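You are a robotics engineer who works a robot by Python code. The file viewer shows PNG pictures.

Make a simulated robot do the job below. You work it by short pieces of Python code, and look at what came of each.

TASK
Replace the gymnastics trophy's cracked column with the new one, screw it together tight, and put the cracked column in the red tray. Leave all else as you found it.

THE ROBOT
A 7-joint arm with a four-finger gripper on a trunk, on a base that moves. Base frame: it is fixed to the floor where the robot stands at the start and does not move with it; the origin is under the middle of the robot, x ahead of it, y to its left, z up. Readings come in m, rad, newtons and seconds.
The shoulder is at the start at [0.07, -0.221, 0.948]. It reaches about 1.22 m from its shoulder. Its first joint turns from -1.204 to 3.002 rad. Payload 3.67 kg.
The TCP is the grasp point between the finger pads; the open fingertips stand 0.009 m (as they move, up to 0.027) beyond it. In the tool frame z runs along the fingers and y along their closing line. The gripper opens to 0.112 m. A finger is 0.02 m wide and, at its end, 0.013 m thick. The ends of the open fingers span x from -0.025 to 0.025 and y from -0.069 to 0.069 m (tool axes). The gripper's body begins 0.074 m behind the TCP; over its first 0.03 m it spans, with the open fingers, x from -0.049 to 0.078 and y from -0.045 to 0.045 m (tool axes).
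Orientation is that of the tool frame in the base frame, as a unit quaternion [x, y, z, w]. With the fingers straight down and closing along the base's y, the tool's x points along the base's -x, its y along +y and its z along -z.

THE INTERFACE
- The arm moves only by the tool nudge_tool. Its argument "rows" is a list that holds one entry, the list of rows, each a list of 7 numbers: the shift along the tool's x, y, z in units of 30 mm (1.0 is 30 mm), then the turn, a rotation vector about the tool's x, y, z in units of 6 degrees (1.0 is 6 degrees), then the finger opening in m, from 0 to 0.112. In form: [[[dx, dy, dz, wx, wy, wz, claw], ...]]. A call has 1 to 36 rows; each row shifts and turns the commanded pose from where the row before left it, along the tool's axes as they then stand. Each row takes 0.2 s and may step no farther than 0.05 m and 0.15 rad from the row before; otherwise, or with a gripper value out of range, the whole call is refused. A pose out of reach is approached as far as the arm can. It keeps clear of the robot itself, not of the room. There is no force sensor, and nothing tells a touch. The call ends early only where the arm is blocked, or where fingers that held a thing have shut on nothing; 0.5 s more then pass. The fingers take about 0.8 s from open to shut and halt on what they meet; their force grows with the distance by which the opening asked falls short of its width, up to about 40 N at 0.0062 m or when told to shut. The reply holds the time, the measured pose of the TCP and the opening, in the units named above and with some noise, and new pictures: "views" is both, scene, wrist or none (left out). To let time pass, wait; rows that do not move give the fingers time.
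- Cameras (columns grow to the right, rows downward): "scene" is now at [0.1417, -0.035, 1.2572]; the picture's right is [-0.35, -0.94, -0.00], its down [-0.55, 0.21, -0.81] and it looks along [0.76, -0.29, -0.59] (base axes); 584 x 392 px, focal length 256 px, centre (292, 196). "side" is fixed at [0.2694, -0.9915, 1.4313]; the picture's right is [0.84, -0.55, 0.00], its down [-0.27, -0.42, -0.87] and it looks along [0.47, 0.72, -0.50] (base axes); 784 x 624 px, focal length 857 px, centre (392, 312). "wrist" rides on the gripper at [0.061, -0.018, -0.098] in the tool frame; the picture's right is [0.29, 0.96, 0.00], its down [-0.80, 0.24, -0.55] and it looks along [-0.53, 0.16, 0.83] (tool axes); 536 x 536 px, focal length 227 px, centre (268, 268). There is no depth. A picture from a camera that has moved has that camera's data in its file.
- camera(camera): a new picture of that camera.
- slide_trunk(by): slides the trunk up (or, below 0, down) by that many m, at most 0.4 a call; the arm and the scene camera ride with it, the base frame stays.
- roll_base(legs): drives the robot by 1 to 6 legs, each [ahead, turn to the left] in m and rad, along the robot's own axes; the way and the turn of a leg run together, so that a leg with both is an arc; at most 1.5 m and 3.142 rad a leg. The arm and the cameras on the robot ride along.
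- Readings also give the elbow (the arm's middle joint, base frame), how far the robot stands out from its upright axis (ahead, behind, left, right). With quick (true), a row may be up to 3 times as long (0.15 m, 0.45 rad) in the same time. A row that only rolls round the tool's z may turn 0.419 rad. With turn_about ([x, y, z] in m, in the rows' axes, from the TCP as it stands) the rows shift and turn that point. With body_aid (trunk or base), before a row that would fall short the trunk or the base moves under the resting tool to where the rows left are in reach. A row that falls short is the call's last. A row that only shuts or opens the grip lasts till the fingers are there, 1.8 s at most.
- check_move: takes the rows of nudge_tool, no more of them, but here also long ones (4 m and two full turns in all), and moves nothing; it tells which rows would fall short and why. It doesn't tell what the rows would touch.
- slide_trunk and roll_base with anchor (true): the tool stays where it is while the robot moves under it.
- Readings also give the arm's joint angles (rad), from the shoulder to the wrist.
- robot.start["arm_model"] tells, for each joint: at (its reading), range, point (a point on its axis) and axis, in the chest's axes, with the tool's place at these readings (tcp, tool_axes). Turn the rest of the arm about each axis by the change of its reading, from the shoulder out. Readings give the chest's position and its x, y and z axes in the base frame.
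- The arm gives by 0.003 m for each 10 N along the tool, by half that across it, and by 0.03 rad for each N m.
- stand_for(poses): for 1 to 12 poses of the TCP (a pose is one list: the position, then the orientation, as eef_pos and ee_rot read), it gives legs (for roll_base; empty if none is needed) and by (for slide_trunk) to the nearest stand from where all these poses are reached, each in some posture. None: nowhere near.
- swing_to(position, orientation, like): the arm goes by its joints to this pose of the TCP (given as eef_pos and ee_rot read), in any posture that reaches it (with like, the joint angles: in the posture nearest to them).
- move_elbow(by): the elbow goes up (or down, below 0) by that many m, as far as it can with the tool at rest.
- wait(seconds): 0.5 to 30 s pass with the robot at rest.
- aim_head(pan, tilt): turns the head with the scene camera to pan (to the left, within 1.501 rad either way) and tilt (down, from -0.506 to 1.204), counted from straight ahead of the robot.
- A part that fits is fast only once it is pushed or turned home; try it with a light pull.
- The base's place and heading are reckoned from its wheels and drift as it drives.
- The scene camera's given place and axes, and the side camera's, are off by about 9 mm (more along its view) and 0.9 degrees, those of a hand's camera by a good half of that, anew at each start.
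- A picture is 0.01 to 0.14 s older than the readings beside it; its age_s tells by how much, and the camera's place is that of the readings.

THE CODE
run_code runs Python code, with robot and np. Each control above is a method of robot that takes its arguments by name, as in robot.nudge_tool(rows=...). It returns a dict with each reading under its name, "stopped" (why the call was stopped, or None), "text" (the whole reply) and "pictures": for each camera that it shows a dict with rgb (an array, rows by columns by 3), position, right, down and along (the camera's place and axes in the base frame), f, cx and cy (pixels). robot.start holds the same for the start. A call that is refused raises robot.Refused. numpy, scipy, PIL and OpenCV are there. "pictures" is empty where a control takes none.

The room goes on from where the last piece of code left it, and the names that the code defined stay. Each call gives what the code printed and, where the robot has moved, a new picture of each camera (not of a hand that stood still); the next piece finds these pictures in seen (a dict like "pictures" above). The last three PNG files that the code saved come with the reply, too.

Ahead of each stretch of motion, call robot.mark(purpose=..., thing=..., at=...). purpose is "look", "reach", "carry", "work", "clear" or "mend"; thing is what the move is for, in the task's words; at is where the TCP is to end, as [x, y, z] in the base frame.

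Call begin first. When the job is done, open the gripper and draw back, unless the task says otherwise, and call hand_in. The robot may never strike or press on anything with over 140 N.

Request:
begin()

```text
The code runs in /workdir/runs/start0.
clock: 0.0
eef_pos: [0.4269, -0.5961, 1.0336]
ee_rot: [0.0, 1.0, 0.0, 0.0]
gripper_width: 0.112
joint angles: [2.276, -0.272, -1.576, 2.0, -2.272, 1.473, 1.447]
elbow: [0.4594, -0.1144, 1.2783]
trunk travel left (down, up): [-0.396, 0.444]
robot x, y, heading: [-0.0, 0.0013, -0.001]
stands out: [0.546, 0.28, 0.3, 0.676]
chest position: [0.0009, 0.0003, 0.9467]
chest axes: [[1.0, 0.0, -0.0002], [0.0, 1.0, 0.0004], [0.0002, -0.0004, 1.0]]
head pan, tilt: [-0.361, 0.628]
at 0 s; pictures: scene, wrist, side
```

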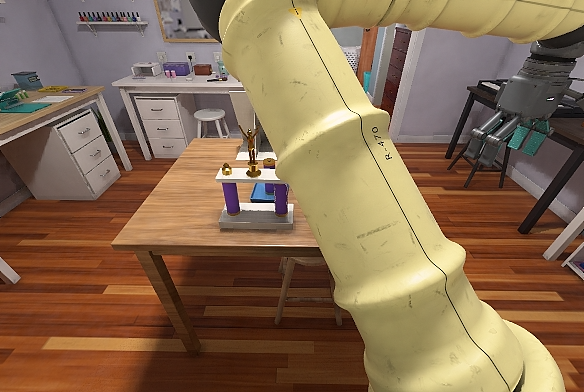

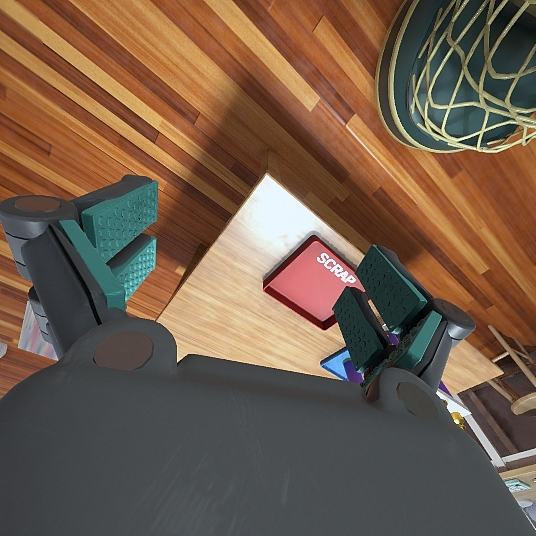

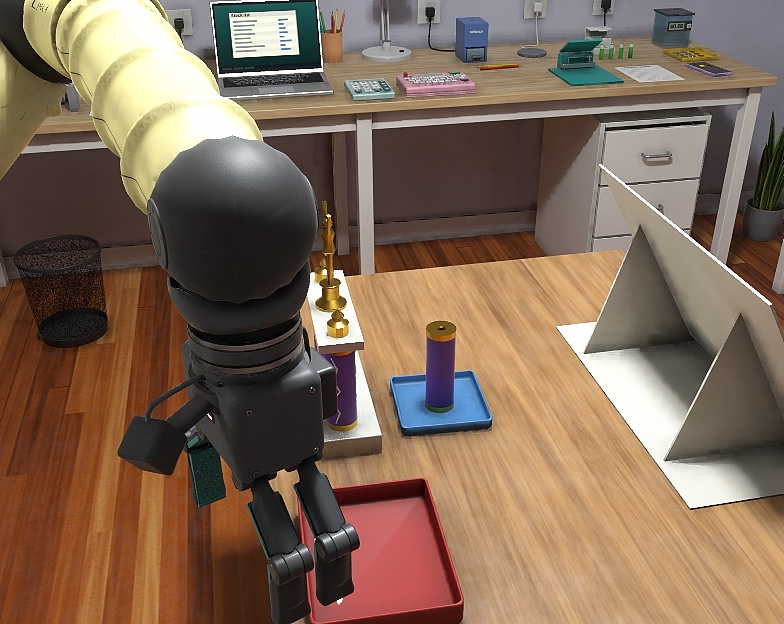

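```python
import numpy as np, cv2
from PIL import Image
print(robot.start.keys())
print(robot.start['arm_model'])
P=robot.start['pictures']
for k,v in P.items(): print(k,{a:b for a,b in v.items() if a!='rgb'})
def crop(p,x0,y0,x1,y1,s,name):
    im=Image.fromarray(p['rgb']).crop((x0,y0,x1,y1)).resize((int((x1-x0)*s),int((y1-y0)*s)),Image.BICUBIC); im.save(name)
crop(P['side'],280,180,520,470,4,'a.png')
crop(P['scene'],200,80,320,250,7,'b.png')
```

```text
dict_keys(['stopped', 'text', 'clock', 'eef_pos', 'ee_rot', 'gripper_width', 'joint angles', 'elbow', 'trunk travel left (down, up)', 'robot x, y, heading', 'stands out', 'chest position', 'chest axes', 'head pan, tilt', 'pictures', 'arm_model'])
{'at': [2.27643, -0.27175, -1.57673, 2.00067, -2.27277, 1.47253, 1.4467], 'range': [[-1.15192, 2.96706], [-0.40143, 2.56563], [-2.56563, 2.56563], [0.03491, 2.51327], [-2.86234, 2.86234], [-2.00713, 2.00713], [-3.00197, 3.00197]], 'point': [[0.0698, -0.1358, 0.0001], [0.0698, -0.2211, 0.0002], [0.1842, -0.1792, 0.0976], [0.4584, -0.1166, 0.3315], [0.4669, -0.2741, 0.34], [0.4267, -0.5964, 0.3082], [0.4266, -0.5964, 0.2532]], 'axis': [[0.0, -1.0, 0.0004], [0.6486, -0.0003, -0.7611], [0.7332, 0.2687, 0.6247], [0.6498, -0.006, -0.7601], [-0.1233, -0.9876, -0.0976], [0.9923, -0.1239, -0.0003], [-0.0003, -0.0004, -1.0]], 'slides': [False, False, False, False, False, False, False], 'tcp': [0.4266, -0.5965, 0.0867], 'tool_axes': [[-1.0, 0.0001, 0.0003], [0.0001, 1.0, -0.0004], [-0.0003, -0.0004, -1.0]]}
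scene {'position': array([ 0.1417, -0.035 ,  1.2572]), 'right': array([-3.531e-01, -9.356e-01, -3.000e-04]), 'down': array([-0.5506,  0.208 , -0.8084]), 'along': array([ 0.7564, -0.2853, -0.5886]), 'f': 256.4, 'cx': 292.0, 'cy': 196.0, 'age_s': 0.046}
wrist {'position': array([ 0.3669, -0.6162,  1.1315]), 'right': array([-0.2872,  0.9578,  0.0015]), 'down': array([0.7973, 0.2381, 0.5547]), 'along': array([ 0.5309,  0.1606, -0.8321]), 'f': 226.7, 'cx': 268.0, 'cy': 268.0, 'age_s': 0.025}
side {'position': array([ 0.2694, -0.9915,  1.4313]), 'right': array([ 0.8366, -0.5479,  0.    ]), 'down': array([-0.2735, -0.4175, -0.8665]), 'along': array([ 0.4747,  0.7249, -0.4991]), 'f': 857.2, 'cx': 392.0, 'cy': 312.0, 'age_s': 0.018}
at 0 s; pictures: a.png, b.png
```

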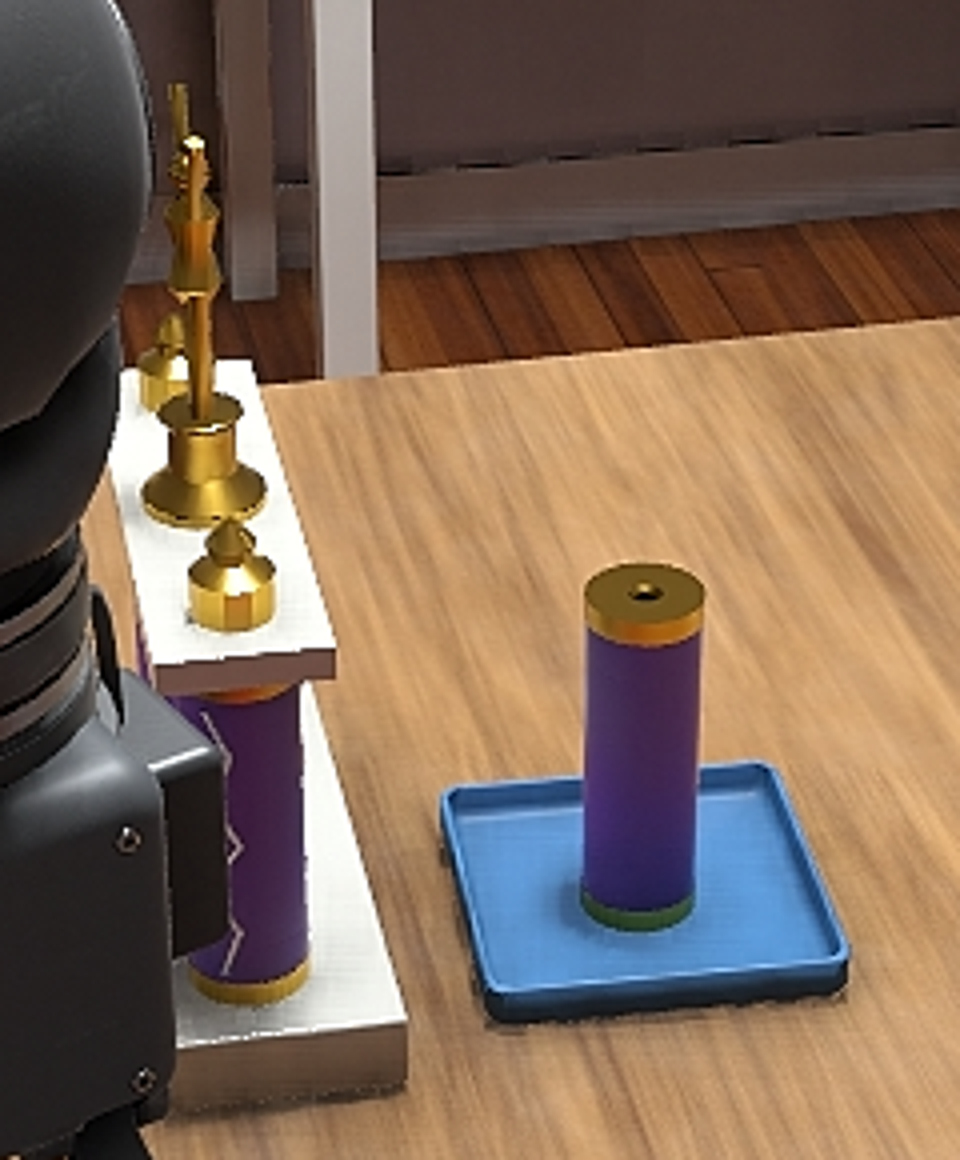

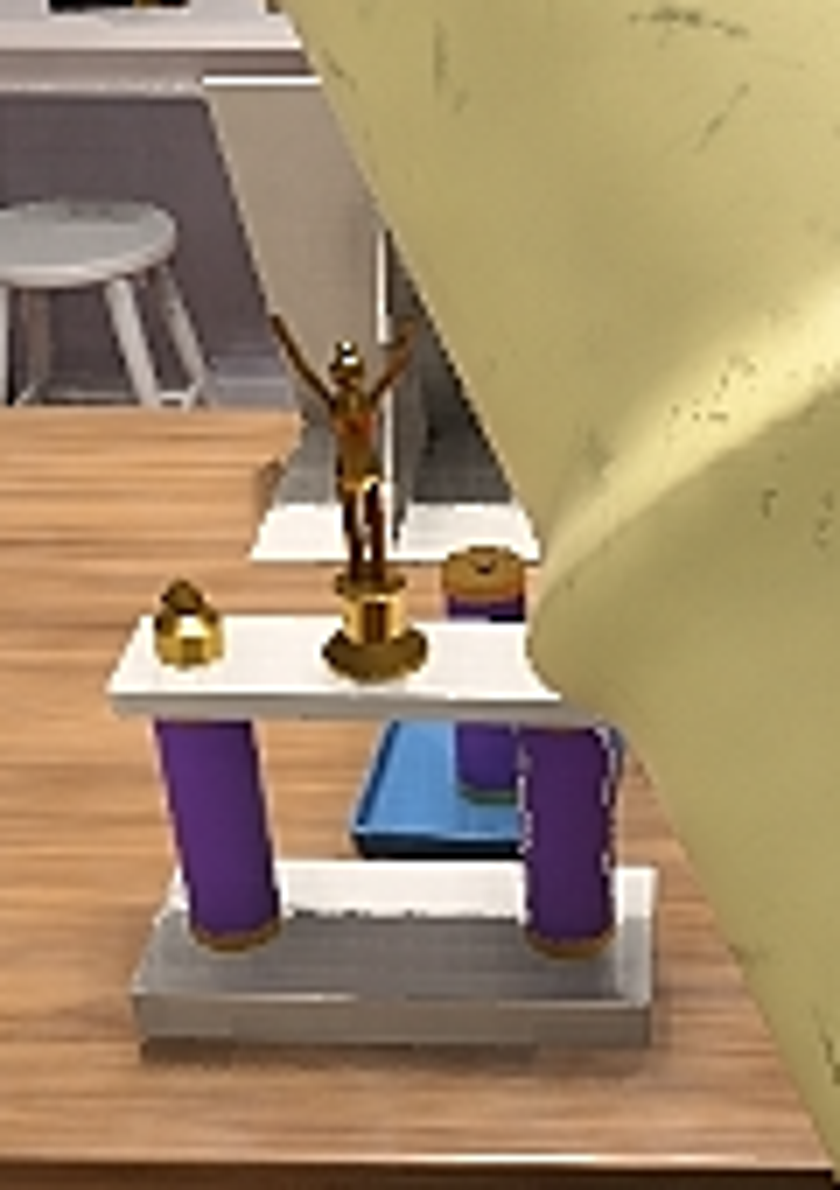

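```python
from scipy.spatial.transform import Rotation as R
def ray(p,u,v):
    d=p['along']+p['right']*(u-p['cx'])/p['f']+p['down']*(v-p['cy'])/p['f']
    return np.array(p['position']),d/np.linalg.norm(d)
def tri(*obs):
    A=np.zeros((3,3));b=np.zeros(3);rs=[]
    for p,u,v in obs:
        o,d=ray(p,u,v);M=np.eye(3)-np.outer(d,d);A+=M;b+=M@o;rs.append((o,M))
    X=np.linalg.solve(A,b)
    return X.round(4),[round(float(np.linalg.norm(M@(X-o))),4) for o,M in rs]
def onz(p,u,v,z):
    o,d=ray(p,u,v);return (o+d*(z-o[2])/d[2]).round(4)
def proj(p,X):
    d=np.array(X)-p['position'];z=d@p['along']
    return np.array([p['cx']+p['f']*(d@p['right'])/z,p['cy']+p['f']*(d@p['down'])/z]).T
S=lambda x,y:(P['side'],280+x/4,180+y/4)
C=lambda x,y:(P['scene'],200+x/7,80+y/7)
print('Lnut tip',tri(S(172,312),C(180,578)))
print('newcol top',tri(S(645,592),C(485,567)))
print('head',tri(S(190,165),C(347,362)))
print('ped top',tri(S(201,410),C(370,583)))
print('plate far-left',tri(S(251,361),C(141,617)))
print('base far right top',tri(S(406,1020),C(657,868)))
print('blue near left',tri(S(443,790),C(352,828)))
print('hand L',tri(S(177,86),C(275,316)),'hand R',tri(S(194,140),C(410,322)))
```

```text
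Lnut tip (array([ 0.7559, -0.0835,  0.9288]), [0.0051, 0.0051])
newcol top (array([ 0.849 , -0.2258,  0.8603]), [0.0044, 0.0044])
head (array([ 0.729 , -0.1493,  1.0135]), [0.0056, 0.0056])
ped top (array([ 0.7295, -0.1493,  0.9282]), [0.0045, 0.0045])
plate far-left (array([ 0.7939, -0.069 ,  0.8942]), [0.0056, 0.0056])
base far right top (array([ 0.7311, -0.2654,  0.761 ]), [0.004, 0.004])
blue near left (array([ 0.8226, -0.1473,  0.7489]), [0.0057, 0.0057])
hand L (array([ 0.7371, -0.1278,  1.0299]), [0.0055, 0.0055]) hand R (array([ 0.7192, -0.1697,  1.0299]), [0.0041, 0.0041])
at 0 s; pictures: none, as the robot has not moved
```

```python
from PIL import ImageDraw
def overlay(p,box,s,name,lines=(),pts=()):
    x0,y0,x1,y1=box
    im=Image.fromarray(p['rgb']).crop(box).resize((int((x1-x0)*s),int((y1-y0)*s)),Image.BICUBIC)
    d=ImageDraw.Draw(im)
    for L,c in lines:
        q=(proj(p,np.array(L))-[x0,y0])*s
        d.line([tuple(a) for a in q],fill=c,width=1)
    for X,c in pts:
        q=(proj(p,np.array(X))-[x0,y0])*s
        d.ellipse([q[0]-3,q[1]-3,q[0]+3,q[1]+3],outline=c)
    im.save(name)
st=robot.start
p0=np.array(st['eef_pos']);R0=R.from_quat(st['ee_rot'])
def rect(x0,x1,y0,y1,z): return np.array([[x0,y0,z],[x1,y0,z],[x1,y1,z],[x0,y1,z],[x0,y0,z]])
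L=[(p0+R0.apply(rect(-.049,.078,-.045,.045,-.074)),'red'),(p0+R0.apply(rect(-.049,.078,-.045,.045,-.104)),'yellow'),(p0+R0.apply(rect(-.025,.025,-.069,.069,.009)),'cyan'),(p0+R0.apply([[0,0,0],[0,0,-.22]]),'lime')]
overlay(P['side'],(90,250,410,624),3,'a.png',L)
overlay(P['scene'],(440,10,584,200),6,'b.png',L)
crop(P['wrist'],0,130,536,536,2,'c.png')
```

```text
at 0 s; pictures: a.png, b.png, c.png
```

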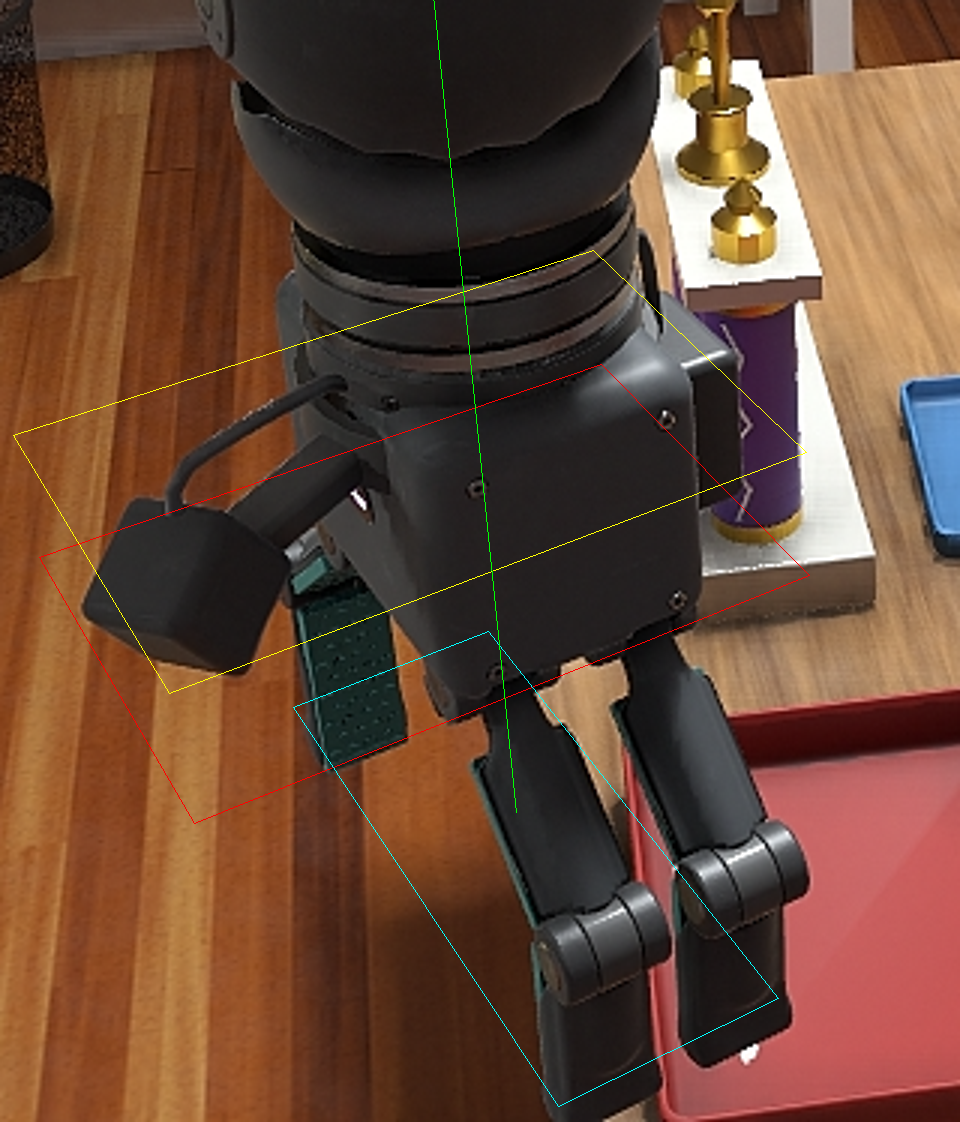

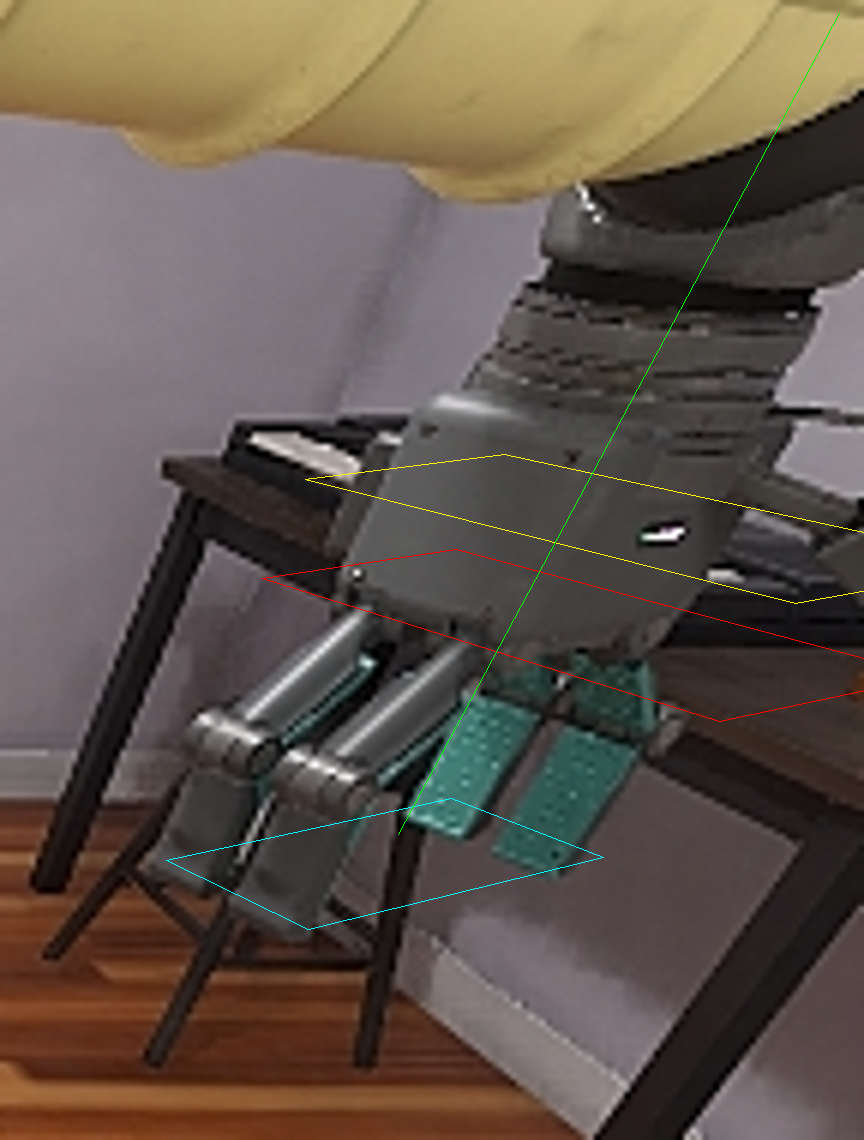

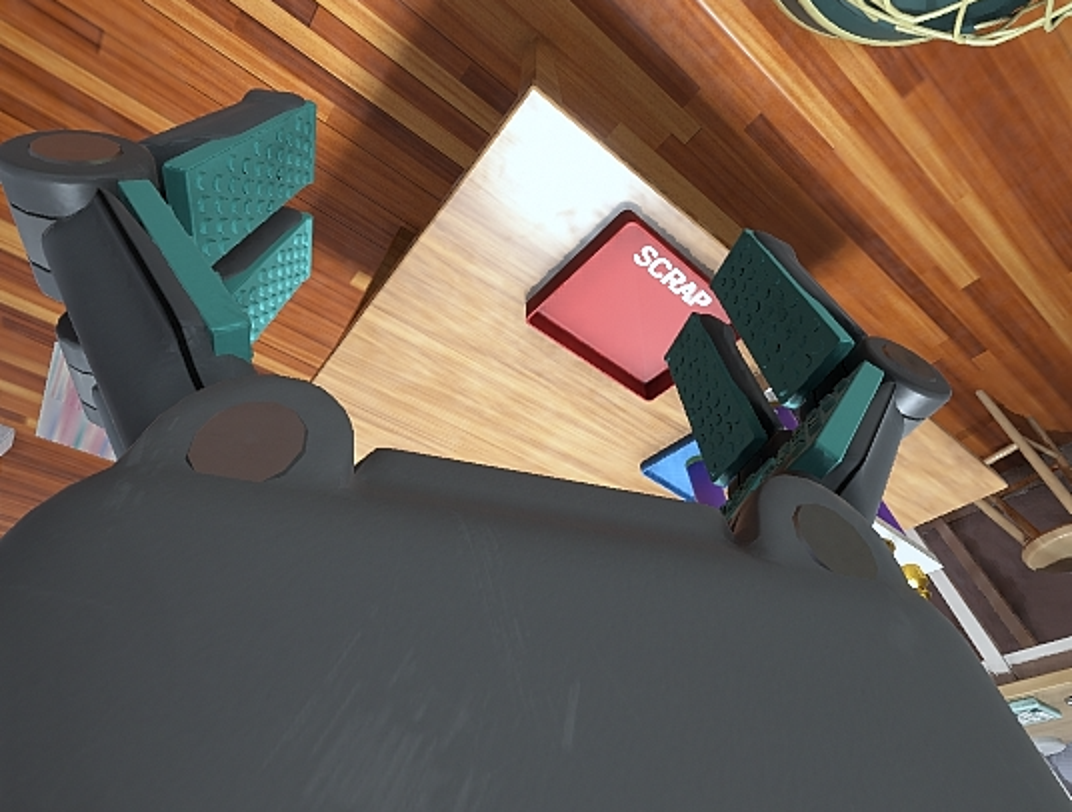

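```python
AM=robot.start['arm_model']
def fk(q,chest=None):
    Rm=np.eye(3);t=np.zeros(3);pts=[]
    for i in range(7):
        a=np.array(AM['axis'][i]);a=a/np.linalg.norm(a);p=np.array(AM['point'][i])
        pts.append(Rm@p+t)
        Ri=R.from_rotvec(a*(q[i]-AM['at'][i])).as_matrix()
        t=Rm@(p-Ri@p)+t;Rm=Rm@Ri
    c=np.array(chest if chest is not None else last['chest position'])
    return Rm@np.array(AM['tcp'])+t+c,R.from_matrix(Rm@np.array(AM['tool_axes']).T),np.array(pts)+c
last=robot.start
print(fk(last['joint angles'])[0])
DOWN=R.from_quat([0,1,0,0])
def Rz(d): return R.from_euler('z',d,degrees=True)
def yawR(az): return Rz(az-180)*DOWN   # az: azimuth of tool x
cmd={'p':np.array(st['eef_pos']),'R':R.from_quat(st['ee_rot']),'w':0.112}
W0=P['wrist']
wc={'t':R0.inv().apply(W0['position']-p0),'right':R0.inv().apply(W0['right']),'down':R0.inv().apply(W0['down']),'along':R0.inv().apply(W0['along'])}
print(wc)
def wcam(p,Rt,rgb=None):
    return dict(rgb=W0['rgb'] if rgb is None else rgb,position=np.array(p)+Rt.apply(wc['t']),right=Rt.apply(wc['right']),down=Rt.apply(wc['down']),along=Rt.apply(wc['along']),f=W0['f'],cx=268.,cy=268.)
def rows_from(poses,start=None):
    s=start or cmd;p,Rr=s['p'].copy(),s['R'];rows=[]
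    for (pn,Rn,w) in poses:
        d=Rr.inv().apply(np.array(pn)-p)/0.03;rv=(Rr.inv()*Rn).as_rotvec()/np.radians(6)
        rows.append([float(round(x,5)) for x in (*d,*rv,w)]);p=np.array(pn);Rr=Rn
    return rows
ax=np.array([.38,.925,0]);nx=np.array([.925,-.38,0]);c0=np.array([.729,-.149,0])
def trophy_lines():
    Z=np.array([0,0,1.])
    L=[([c0+a*.098*ax+b*.028*nx+Z*.894 for a,b in[(1,1),(1,-1),(-1,-1),(-1,1),(1,1)]],'red'),([c0+a*.107*ax+b*.046*nx+Z*.761 for a,b in[(1,1),(1,-1),(-1,-1),(-1,1),(1,1)]],'blue')]
    for s in(1,-1):
        L.append(([c0+s*.071*ax+Z*.761,c0+s*.071*ax+Z*.929],'lime'));L.append(([c0+Z*.894,c0+Z*1.0,c0+s*.023*ax+Z*1.03],'yellow'))
    return L
overlay(wcam([.60,-.27,1.06],yawR(200)),(0,0,536,536),1,'a.png',trophy_lines())
overlay(wcam([.66,-.22,1.06],yawR(170)),(0,0,536,536),1,'b.png',trophy_lines())
overlay(wcam([.60,-.20,1.04],yawR(180)),(0,0,536,536),1,'c.png',trophy_lines())
```

```text
[ 0.42822139 -0.59604176  1.03324516]
{'t': array([ 0.06  , -0.0201, -0.0979]), 'right': array([ 0.2872,  0.9578, -0.0015]), 'down': array([-0.7973,  0.2381, -0.5547]), 'along': array([-0.5309,  0.1606,  0.8321])}
at 0 s; pictures: a.png, b.png, c.png
```

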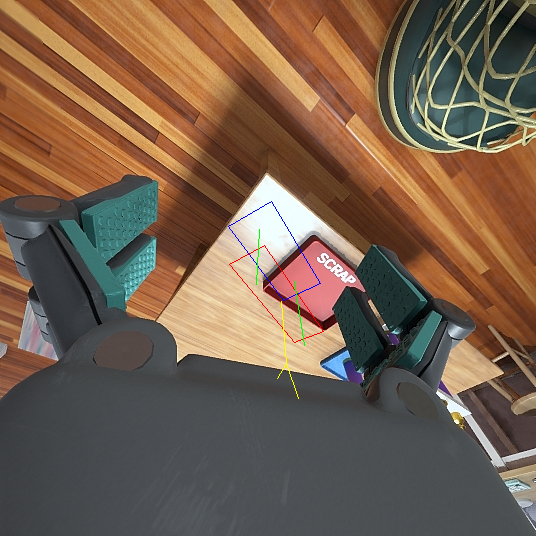

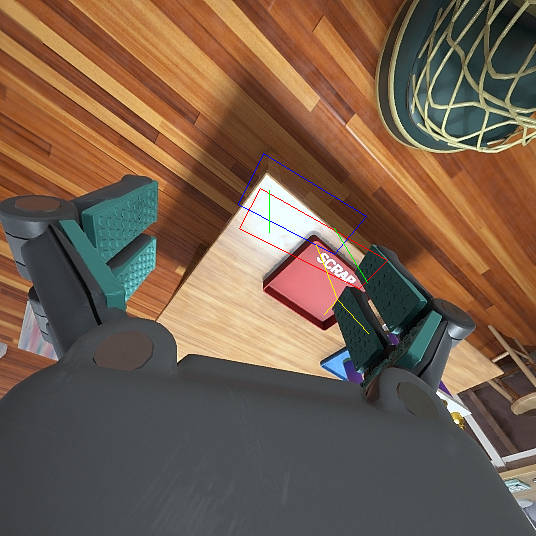

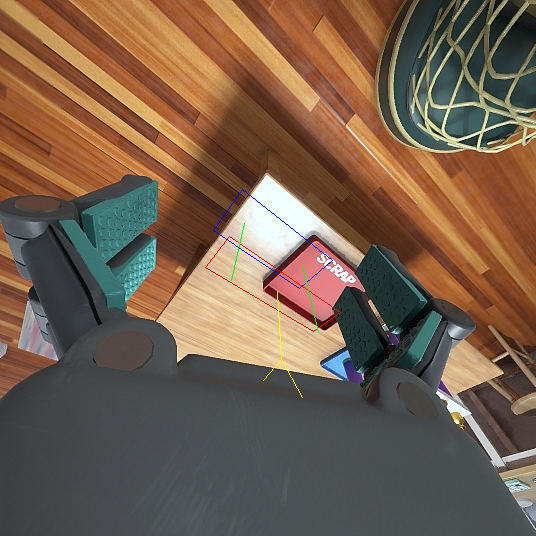

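```python
from scipy.interpolate import PchipInterpolator
shots=[]
def send(poses,views='both',check=False,**kw):
    global last
    rows=rows_from(poses)
    if check:
        r=robot.check_move(rows=[rows]);print(r['text']);return r
    r=robot.nudge_tool(rows=[rows],**({'views':views} if views else {}),**kw)
    cmd['p']=np.array(poses[-1][0],float);cmd['R']=poses[-1][1];cmd['w']=poses[-1][2];last=r
    e=np.array(r['eef_pos'])-cmd['p'];er=(R.from_quat(r['ee_rot'])*cmd['R'].inv()).as_rotvec()
    print('n',len(rows),'t',r['clock'],'stopped',r['stopped'],'pos',r['eef_pos'],'err mm',(e*1e3).round(1),'deg',np.degrees(er).round(2),'w',r['gripper_width'],'q',r['joint angles'])
    if r['pictures']: shots.append(r)
    return r
def ease(n):
    t=np.arange(1,n+1)/n
    return t if n<3 else 0.5*t+0.5*(0.5-0.5*np.cos(np.pi*t))
def line(p,Rn,w,step=0.035,astep=0.10,start=None,n=None):
    s=start or cmd;p=np.array(p,float);rv=(Rn*s['R'].inv()).as_rotvec()
    n=n or max(1,int(np.ceil(max(np.linalg.norm(p-s['p'])/step,np.linalg.norm(rv)/astep))))
    return [(s['p']+(p-s['p'])*u,R.from_rotvec(rv*u)*s['R'],float(s['w']+(w-s['w'])*u)) for u in ease(n)]
def end(ps): return {'p':np.array(ps[-1][0]),'R':ps[-1][1],'w':ps[-1][2]}
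robot.mark(purpose='reach',thing='right nut of the trophy',at=[0.702,-0.215,0.925])
r=send(line([0.635,-0.305,1.01],yawR(170),0.09))
```

```text
n 11 t 2.9 stopped None pos [0.5168, -0.4714, 1.0243] err mm [-118.2 -166.4   14.3] deg [-0.08  0.35  5.76] w 0.1021 q [1.702, -0.412, -2.084, 2.025, -1.962, 2.005, 1.484]
at 3 s; pictures: scene, wrist, side
```

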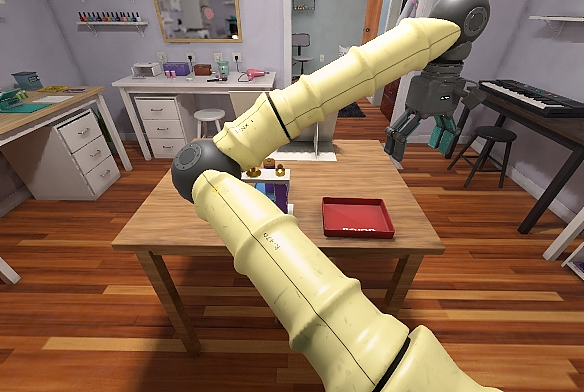

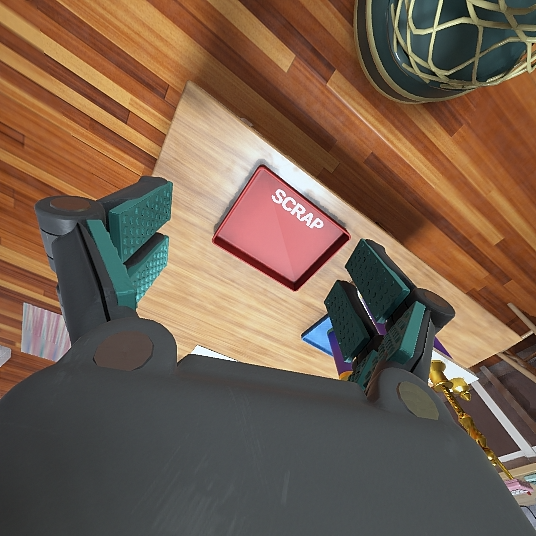

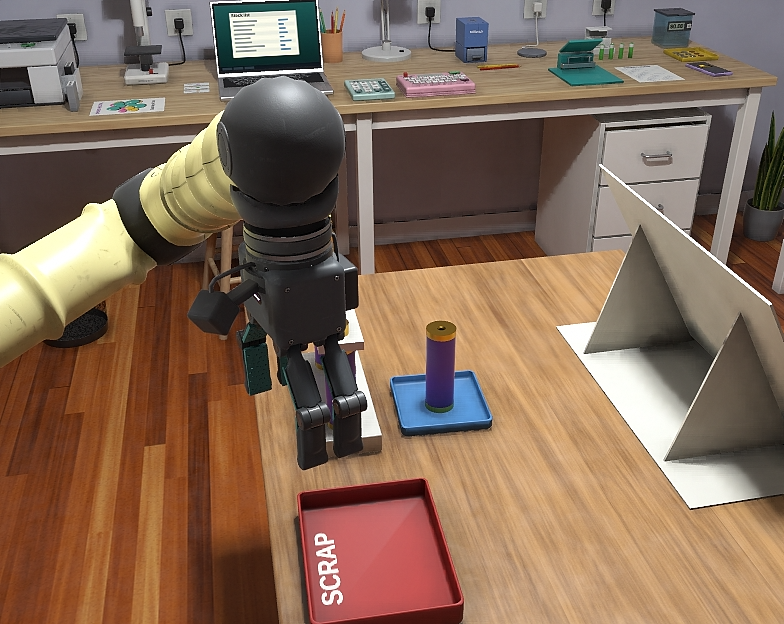

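```python
print(r['text'])
```

```text
clock: 2.9
eef_pos: [0.5168, -0.4714, 1.0243]
ee_rot: [0.037, 0.999, -0.001, -0.003]
gripper_width: 0.1021
joint angles: [1.702, -0.412, -2.084, 2.025, -1.962, 2.005, 1.484]
elbow: [0.5523, -0.0419, 1.0294]
out of reach, approached as far as the arm can: row 5 (row 5: joint 2, 6 at its end (1 is at the shoulder); short by 0.004 m and 0.0 rad)
joints allow a turn about the tool's z of: [1.396, -4.363]
trunk travel left (down, up): [-0.396, 0.444]
robot x, y, heading: [-0.0, 0.0013, -0.001]
stands out: [0.633, 0.28, 0.3, 0.546]
chest position: [0.0004, 0.0005, 0.947]
chest axes: [[1.0, -0.0003, 0.0003], [0.0003, 1.0, 0.0001], [-0.0003, -0.0001, 1.0]]
head pan, tilt: [-0.361, 0.628]
at 3 s; pictures: none, as the robot has not moved
```

```python
from scipy.optimize import least_squares
def sync():
    cmd['p']=np.array(last['eef_pos']);cmd['R']=R.from_quat(last['ee_rot'])
sync();cmd['w']=0.102
RG=np.array(AM['range'])
def ik(p,Rt,q0,chest,fix=None):
    def f(q):
        a,b,_=fk(q,chest);e=[*(a-p),*(0.3*(b*Rt.inv()).as_rotvec())]
        if fix: e.append(0.3*(q[fix[0]]-fix[1]))
        return e
    s=least_squares(f,np.clip(q0,RG[:,0]+1e-3,RG[:,1]-1e-3),bounds=(RG[:,0],RG[:,1]),max_nfev=60)
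    return s.x,s.cost
rng=np.random.default_rng(0)
for dz in(0,0.2,0.3):
  ch=np.array([0,0,0.947+dz]);print('dz',dz)
  for j2 in(-0.3,0,0.3,0.6,0.85):
    sols=[]
    for k in range(10):
        q,c=ik(np.array([.702,-.215,.93]),yawR(200),rng.uniform(RG[:,0],RG[:,1]),ch,(1,j2))
        if c<1e-9 and not any(np.abs(q-s).max()<.05 for s in sols): sols.append(q)
    for q in sols: print(q.round(2),'elbow',fk(q,ch)[2][3].round(2))
```

```text
dz 0
[ 2.72 -0.3  -0.25  1.84 -2.69  0.99  2.42] elbow [ 0.31 -0.08  1.39]
[ 2.72 -0.3  -0.25  1.84  0.45 -0.99 -0.73] elbow [ 0.31 -0.08  1.39]
[ 2.76  0.    0.01  1.84 -0.   -0.92 -0.34] elbow [ 0.3  -0.22  1.42]
[ 2.71  0.3   0.28  1.84 -0.46 -0.99  0.06] elbow [ 0.31 -0.37  1.39]
[ 2.55  0.6   0.63  1.84 -0.85 -1.21  0.37] elbow [ 0.34 -0.5   1.3 ]
[ 2.55  0.6   0.63  1.84  2.29  1.21 -2.77] elbow [ 0.34 -0.5   1.3 ]
[ 1.71  0.85  1.8   1.84  1.75  1.87 -2.46] elbow [ 0.44 -0.59  1.01]
dz 0.2
[ 2.46 -0.3  -0.23  1.93  0.64 -0.67 -0.87] elbow [ 0.41 -0.08  1.51]
[ 2.49  0.    0.01  1.93 -0.01 -0.56 -0.33] elbow [ 0.41 -0.22  1.54]
[ 2.45  0.3   0.26  1.93  2.48  0.67 -2.94] elbow [ 0.42 -0.37  1.51]
[ 2.45  0.3   0.26  1.93 -0.66 -0.67  0.21] elbow [ 0.42 -0.37  1.51]
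[ 2.3   0.6   0.58  1.93  2.05  0.95 -2.62] elbow [ 0.42 -0.5   1.42]
[ 2.3   0.6   0.58  1.93 -1.1  -0.95  0.52] elbow [ 0.42 -0.5   1.42]
[ 1.93  0.85  1.12  1.93 -1.41 -1.33  0.65] elbow [ 0.42 -0.59  1.26]
[ 1.93  0.85  1.12  1.93  1.73  1.33 -2.49] elbow [ 0.42 -0.59  1.26]
dz 0.3
[ 2.29 -0.3  -0.23  1.91  0.78 -0.54 -0.98] elbow [ 0.47 -0.08  1.55]
[ 2.32  0.    0.01  1.91 -0.02 -0.42 -0.32] elbow [ 0.47 -0.22  1.58]
[ 2.28  0.3   0.26  1.91 -0.81 -0.55  0.33] elbow [ 0.47 -0.37  1.55]
[ 2.28  0.3   0.26  1.91  2.33  0.55 -2.82] elbow [ 0.47 -0.37  1.55]
[ 2.13  0.6   0.59  1.91 -1.25 -0.86  0.61] elbow [ 0.46 -0.5   1.46]
[ 2.13  0.6   0.59  1.91  1.89  0.86 -2.54] elbow [ 0.46 -0.5   1.46]
[ 1.74  0.85  1.16  1.91 -1.56 -1.27  0.68] elbow [ 0.44 -0.59  1.29]
[ 1.74  0.85  1.16  1.91  1.58  1.27 -2.46] elbow [ 0.44 -0.59  1.29]
at 3 s; pictures: none, as the robot has not moved
```

```python
q0=np.array(last['joint angles'])
for dz in (0.15,0.25):
  ch=np.array([0,0,0.947+dz])
  for j2 in (0.1,0.35):
    q1,c=ik(np.array([.635,-.305,1.02]),yawR(170),[2.45,.3,.26,1.9,-.66,-.67,.7],ch,(1,j2))
    print(dz,q1.round(2),c)
    for u in np.linspace(0,1,9):
        a,b,pts=fk(q0+(q1-q0)*u,ch);print('  ',a.round(2),b.apply([0,0,1]).round(2),pts[3].round(2))
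```

```text
0.15 [ 2.79  0.1  -0.1   2.03 -0.08 -0.75  0.1 ] 3.4808133291546872e-19
   [ 0.52 -0.47  1.17] [-0.   -0.01 -1.  ] [ 0.55 -0.04  1.18]
   [ 0.55 -0.57  1.13] [ 0.21 -0.14 -0.97] [ 0.55 -0.08  1.24]
   [ 0.58 -0.65  1.09] [ 0.41 -0.28 -0.87] [ 0.54 -0.11  1.3 ]
   [ 0.62 -0.7   1.06] [ 0.53 -0.42 -0.74] [ 0.52 -0.14  1.35]
   [ 0.64 -0.71  1.03] [ 0.53 -0.54 -0.66] [ 0.49 -0.17  1.41]
   [ 0.65 -0.68  1.  ] [ 0.43 -0.6  -0.68] [ 0.45 -0.2   1.46]
   [ 0.66 -0.6   0.97] [ 0.29 -0.53 -0.8 ] [ 0.4  -0.23  1.5 ]
   [ 0.66 -0.47  0.97] [ 0.15 -0.32 -0.94] [ 0.34 -0.25  1.54]
   [ 0.64 -0.31  1.02] [-0. -0. -1.] [ 0.28 -0.28  1.57]
0.15 [ 2.79  0.35  0.07  2.03 -0.49 -0.82  0.47] 8.614134033119977e-24
   [ 0.52 -0.47  1.17] [-0.   -0.01 -1.  ] [ 0.55 -0.04  1.18]
   [ 0.53 -0.59  1.12] [ 0.15 -0.12 -0.98] [ 0.55 -0.09  1.24]
   [ 0.54 -0.67  1.05] [ 0.3  -0.23 -0.93] [ 0.54 -0.14  1.3 ]
   [ 0.57 -0.71  0.99] [ 0.39 -0.34 -0.85] [ 0.52 -0.19  1.36]
   [ 0.6  -0.71  0.94] [ 0.41 -0.43 -0.81] [ 0.49 -0.24  1.41]
   [ 0.63 -0.67  0.9 ] [ 0.35 -0.45 -0.82] [ 0.45 -0.28  1.45]
   [ 0.65 -0.57  0.89] [ 0.25 -0.38 -0.89] [ 0.39 -0.32  1.49]
   [ 0.66 -0.45  0.93] [ 0.14 -0.21 -0.97] [ 0.34 -0.36  1.52]
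   [ 0.64 -0.3   1.02] [-0. -0. -1.] [ 0.27 -0.4   1.54]
0.25 [ 2.63  0.1  -0.11  2.07 -0.06 -0.55  0.08] 4.266159524205693e-20
   [ 0.52 -0.47  1.27] [-0.   -0.01 -1.  ] [ 0.55 -0.04  1.28]
   [ 0.55 -0.57  1.22] [ 0.2  -0.12 -0.97] [ 0.55 -0.08  1.33]
   [ 0.58 -0.64  1.17] [ 0.39 -0.23 -0.89] [ 0.55 -0.11  1.38]
   [ 0.61 -0.68  1.13] [ 0.51 -0.36 -0.78] [ 0.53 -0.14  1.43]
   [ 0.64 -0.7   1.08] [ 0.53 -0.48 -0.7 ] [ 0.51 -0.17  1.47]
   [ 0.65 -0.67  1.04] [ 0.45 -0.54 -0.71] [ 0.48 -0.2   1.52]
   [ 0.65 -0.59  1.  ] [ 0.31 -0.49 -0.81] [ 0.44 -0.23  1.56]
   [ 0.65 -0.47  0.99] [ 0.16 -0.3  -0.94] [ 0.4  -0.25  1.6 ]
   [ 0.64 -0.31  1.02] [-0. -0. -1.] [ 0.35 -0.28  1.63]
0.25 [ 2.64  0.35  0.06  2.07 -0.58 -0.64  0.54] 1.037838509399614e-18
   [ 0.52 -0.47  1.27] [-0.   -0.01 -1.  ] [ 0.55 -0.04  1.28]
   [ 0.52 -0.58  1.21] [ 0.12 -0.1  -0.99] [ 0.56 -0.09  1.33]
   [ 0.54 -0.66  1.13] [ 0.25 -0.19 -0.95] [ 0.55 -0.14  1.38]
   [ 0.56 -0.7   1.06] [ 0.34 -0.27 -0.9 ] [ 0.54 -0.19  1.43]
   [ 0.58 -0.69  0.99] [ 0.37 -0.34 -0.86] [ 0.51 -0.24  1.48]
   [ 0.61 -0.65  0.94] [ 0.33 -0.37 -0.87] [ 0.48 -0.28  1.52]
   [ 0.63 -0.56  0.92] [ 0.24 -0.31 -0.92] [ 0.44 -0.32  1.55]
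   [ 0.65 -0.44  0.95] [ 0.13 -0.18 -0.97] [ 0.39 -0.36  1.58]
   [ 0.64 -0.3   1.02] [ 0. -0. -1.] [ 0.34 -0.4   1.61]
at 3 s; pictures: none, as the robot has not moved
```

```python
robot.mark(purpose='reach',thing='right nut of the trophy',at=[0.635,-0.305,1.02])
last=robot.slide_trunk(by=0.22);print(last['text'])
try:
    last=robot.swing_to(position=[0.635,-0.305,1.02],orientation=yawR(170).as_quat().tolist(),like=[2.66,0.3,0.03,2.06,-0.48,-0.68,0.45]);print(last['text'])
    cmd['p']=np.array([0.635,-0.305,1.02]);cmd['R']=yawR(170)
except robot.Refused as e: print(e);sync()
```

```text
clock: 6.2
eef_pos: [0.5161, -0.4722, 1.2432]
ee_rot: [0.038, 0.999, -0.001, -0.003]
gripper_width: 0.1021
joint angles: [1.702, -0.41, -2.084, 2.023, -1.962, 2.012, 1.482]
elbow: [0.5533, -0.0455, 1.2486]
trunk travel left (down, up): [-0.616, 0.224]
robot x, y, heading: [-0.0, 0.0013, -0.001]
stands out: [0.634, 0.28, 0.3, 0.547]
chest position: [-0.0001, -0.0, 1.1662]
chest axes: [[1.0, 0.0, -0.0002], [0.0, 1.0, 0.0004], [0.0002, -0.0004, 1.0]]
head pan, tilt: [-0.361, 0.628]
clock: 12.7
eef_pos: [0.6353, -0.304, 1.0194]
ee_rot: [0.089, 0.996, -0.002, 0.001]
gripper_width: 0.1021
joint angles: [2.69, 0.286, 0.017, 2.068, -0.449, -0.656, 0.429]
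elbow: [0.3203, -0.3678, 1.6029]
trunk travel left (down, up): [-0.616, 0.224]
robot x, y, heading: [-0.0, 0.0013, -0.001]
stands out: [0.699, 0.28, 0.3, 0.443]
chest position: [0.0012, -0.0007, 1.1663]
chest axes: [[1.0, 0.0, -0.0002], [0.0, 1.0, 0.0001], [0.0002, -0.0001, 1.0]]
head pan, tilt: [-0.361, 0.628]
at 13 s; pictures: scene, wrist, side
```

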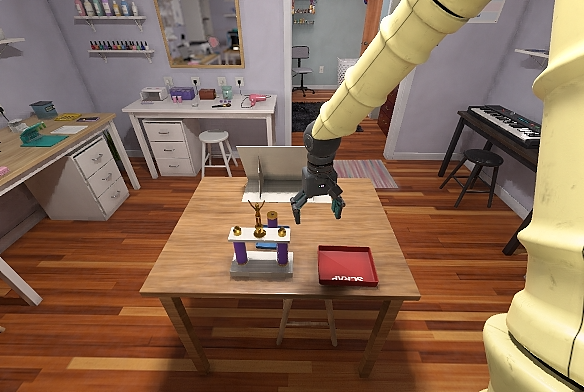

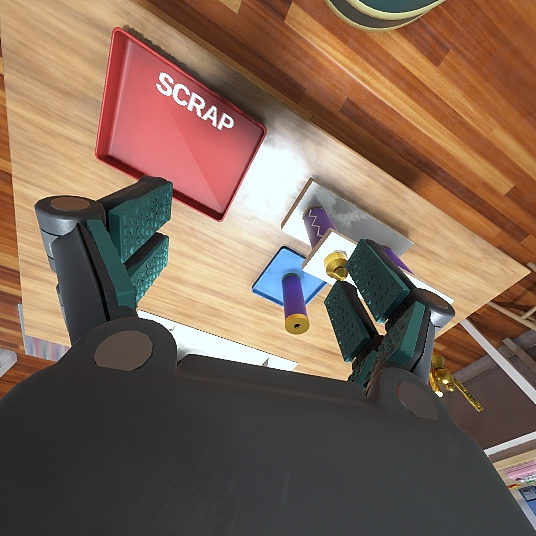

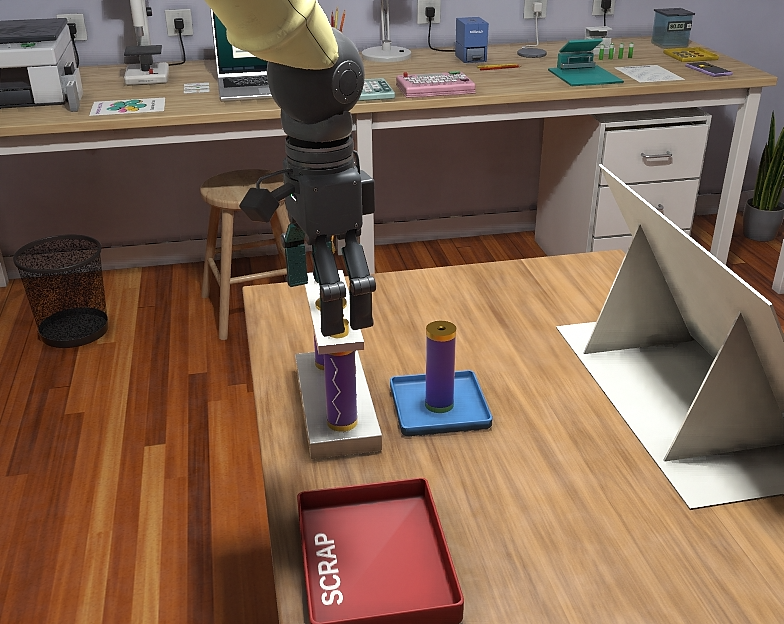

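```python
def snap(cams=('wrist','side','scene'),n=4):
    out={};ps=[];qs=[]
    for c in cams:
        rs=[robot.camera(camera=c) for i in range(n)]
        pp=[x['pictures'][c] for x in rs];ps+=[x['eef_pos'] for x in rs if 'eef_pos' in x];qs+=[x['ee_rot'] for x in rs if 'ee_rot' in x]
        d=dict(pp[0]);d['rgb']=np.mean([x['rgb'] for x in pp],0).round().astype(np.uint8)
        for k in('position','right','down','along'): d[k]=np.mean([x[k] for x in pp],0)
        out[c]=d
    if ps: out['p']=np.mean(ps,0);out['R']=R.from_quat(qs).mean();out['sd']=np.std(ps,0)
    return out
V={}
V[0]=dict(P,p=p0,R=R0)
V[1]=dict(shots[0]['pictures'],p=np.array(shots[0]['eef_pos']),R=R.from_quat(shots[0]['ee_rot']))
V[2]=snap()
print(robot.camera(camera='wrist')['text'])
print({k:v for k,v in V[2].items() if k in('p','sd')})
def gcrop(p,x0,y0,x1,y1,s,name,g=10):
    im=Image.fromarray(p['rgb']).crop((x0,y0,x1,y1)).resize((int((x1-x0)*s),int((y1-y0)*s)),Image.BICUBIC); im.save(name)
crop(V[2]['wrist'],240,160,430,350,6,'a.png')
crop(V[2]['side'],230,260,510,510,4,'b.png')
crop(V[2]['scene'],210,185,390,305,6,'c.png')
```

```text
taken
{}
at 13 s; pictures: a.png, b.png, c.png
```

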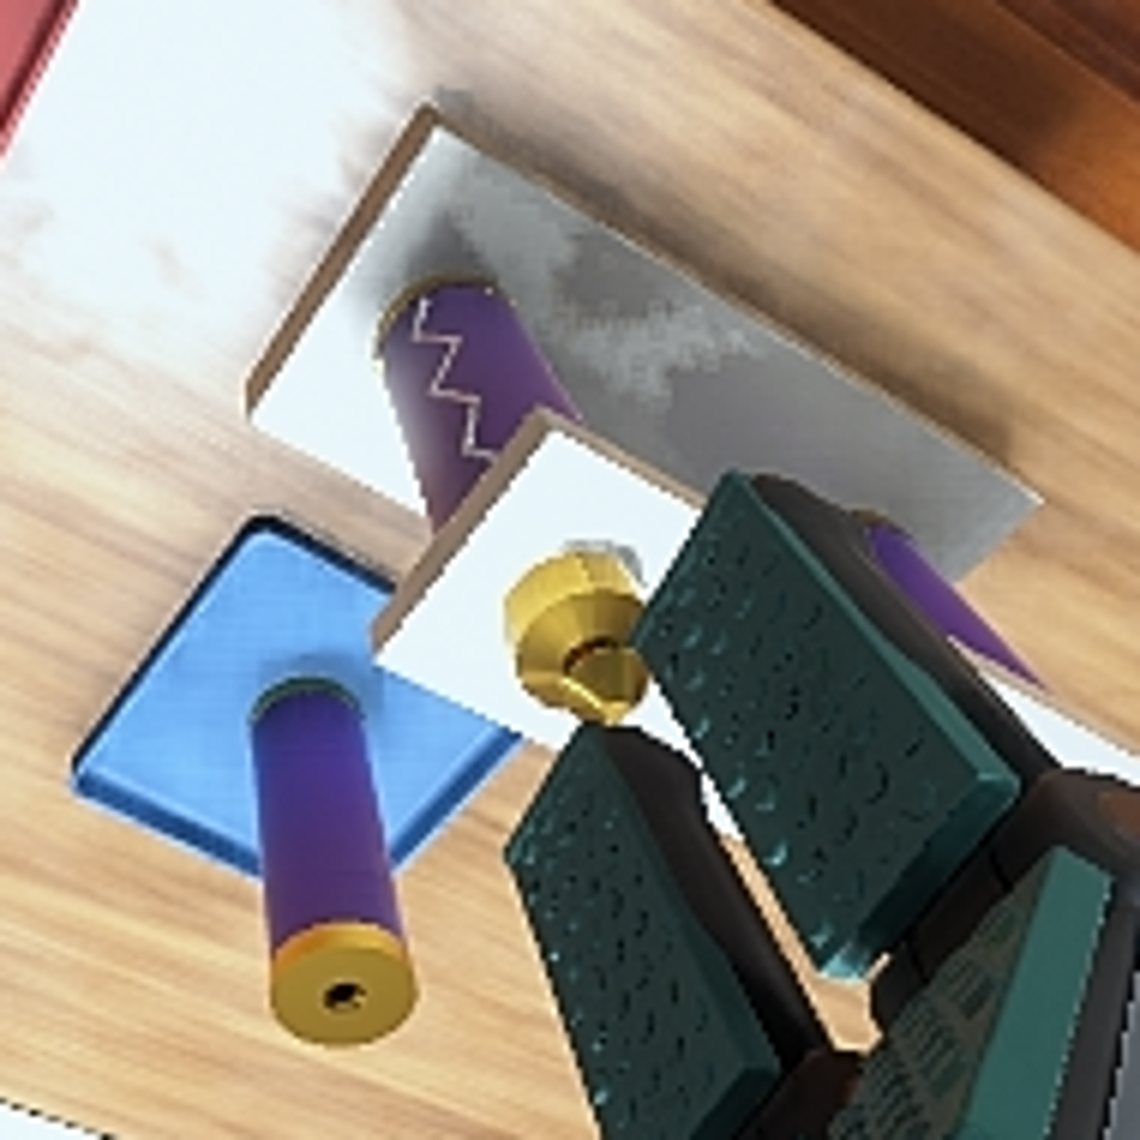

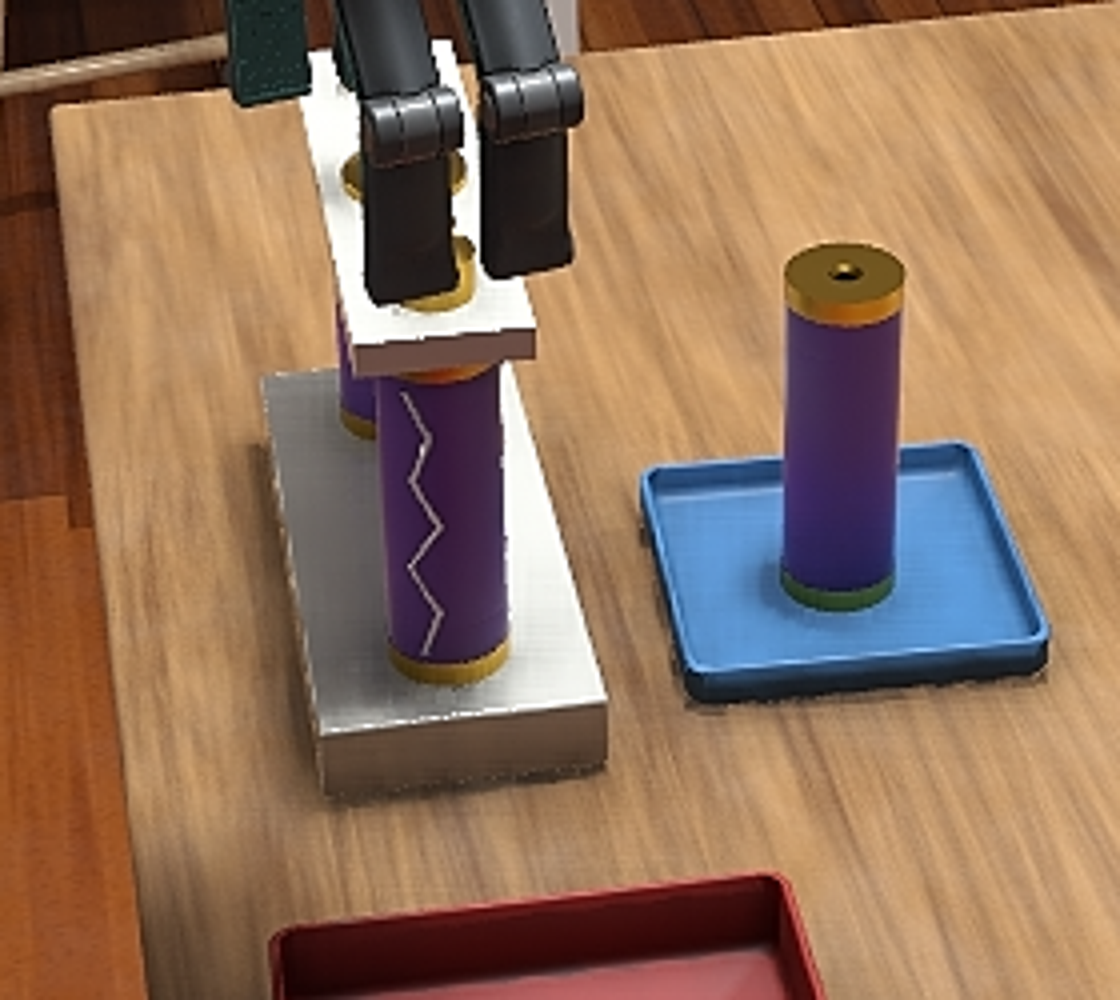

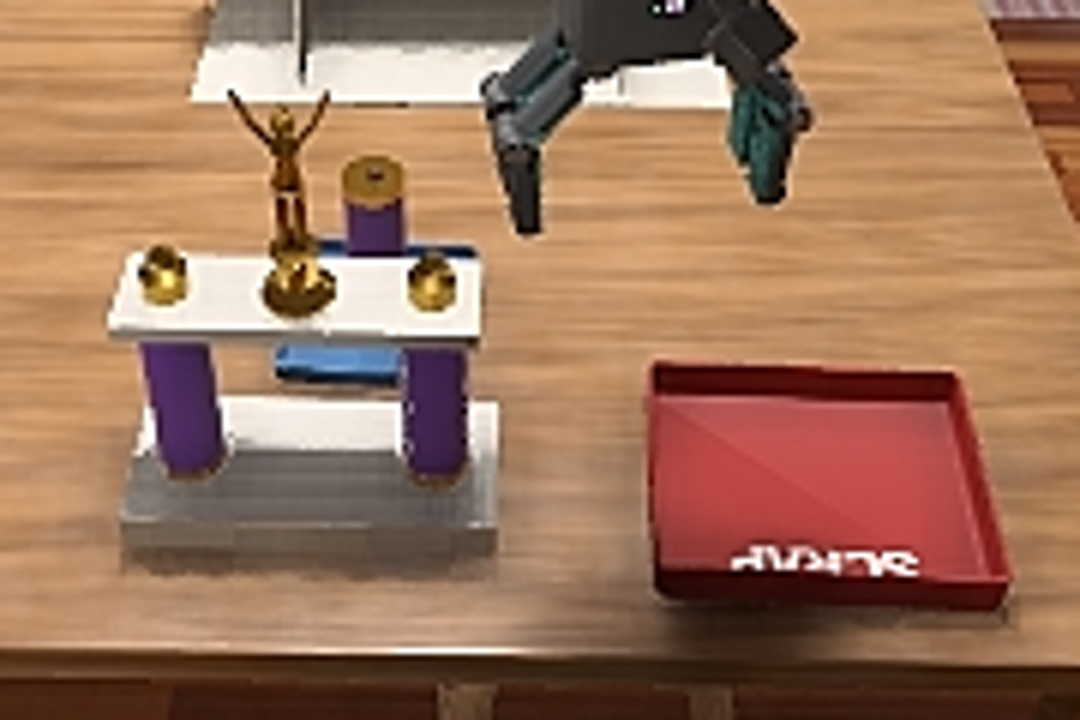

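```python
for i in range(3):
    x=robot.camera(camera='wrist')['pictures']['wrist'];print(x['position'],x['right'],x['along'])
print(wcam(last['eef_pos'],R.from_quat(last['ee_rot']))['position'],wcam(cmd['p'],cmd['R'])['position'],wcam(cmd['p'],cmd['R'])['right'],wcam(cmd['p'],cmd['R'])['along'])
V[2]['p']=np.array(last['eef_pos']);V[2]['R']=R.from_quat(last['ee_rot'])
crop(V[2]['wrist'],30,160,220,350,6,'a.png')
crop(V[2]['wrist'],80,10,280,230,5,'b.png')
crop(V[1]['wrist'],170,70,390,350,4,'c.png')
```

```text
[ 0.573  -0.3126  1.1171] [-0.1144  0.9934 -0.0022] [ 0.5527  0.0618 -0.8311]
[ 0.573  -0.3126  1.1171] [-0.1144  0.9934 -0.0022] [ 0.5527  0.0618 -0.8311]
[ 0.573  -0.3126  1.1171] [-0.1144  0.9934 -0.0022] [ 0.5527  0.0618 -0.8311]
[ 0.57252675 -0.31273626  1.11723464] [ 0.57242121 -0.31437575  1.1179    ] [-0.11651656  0.99312062  0.0015    ] [ 0.55072233  0.06597031 -0.8321    ]
at 13 s; pictures: a.png, b.png, c.png
```

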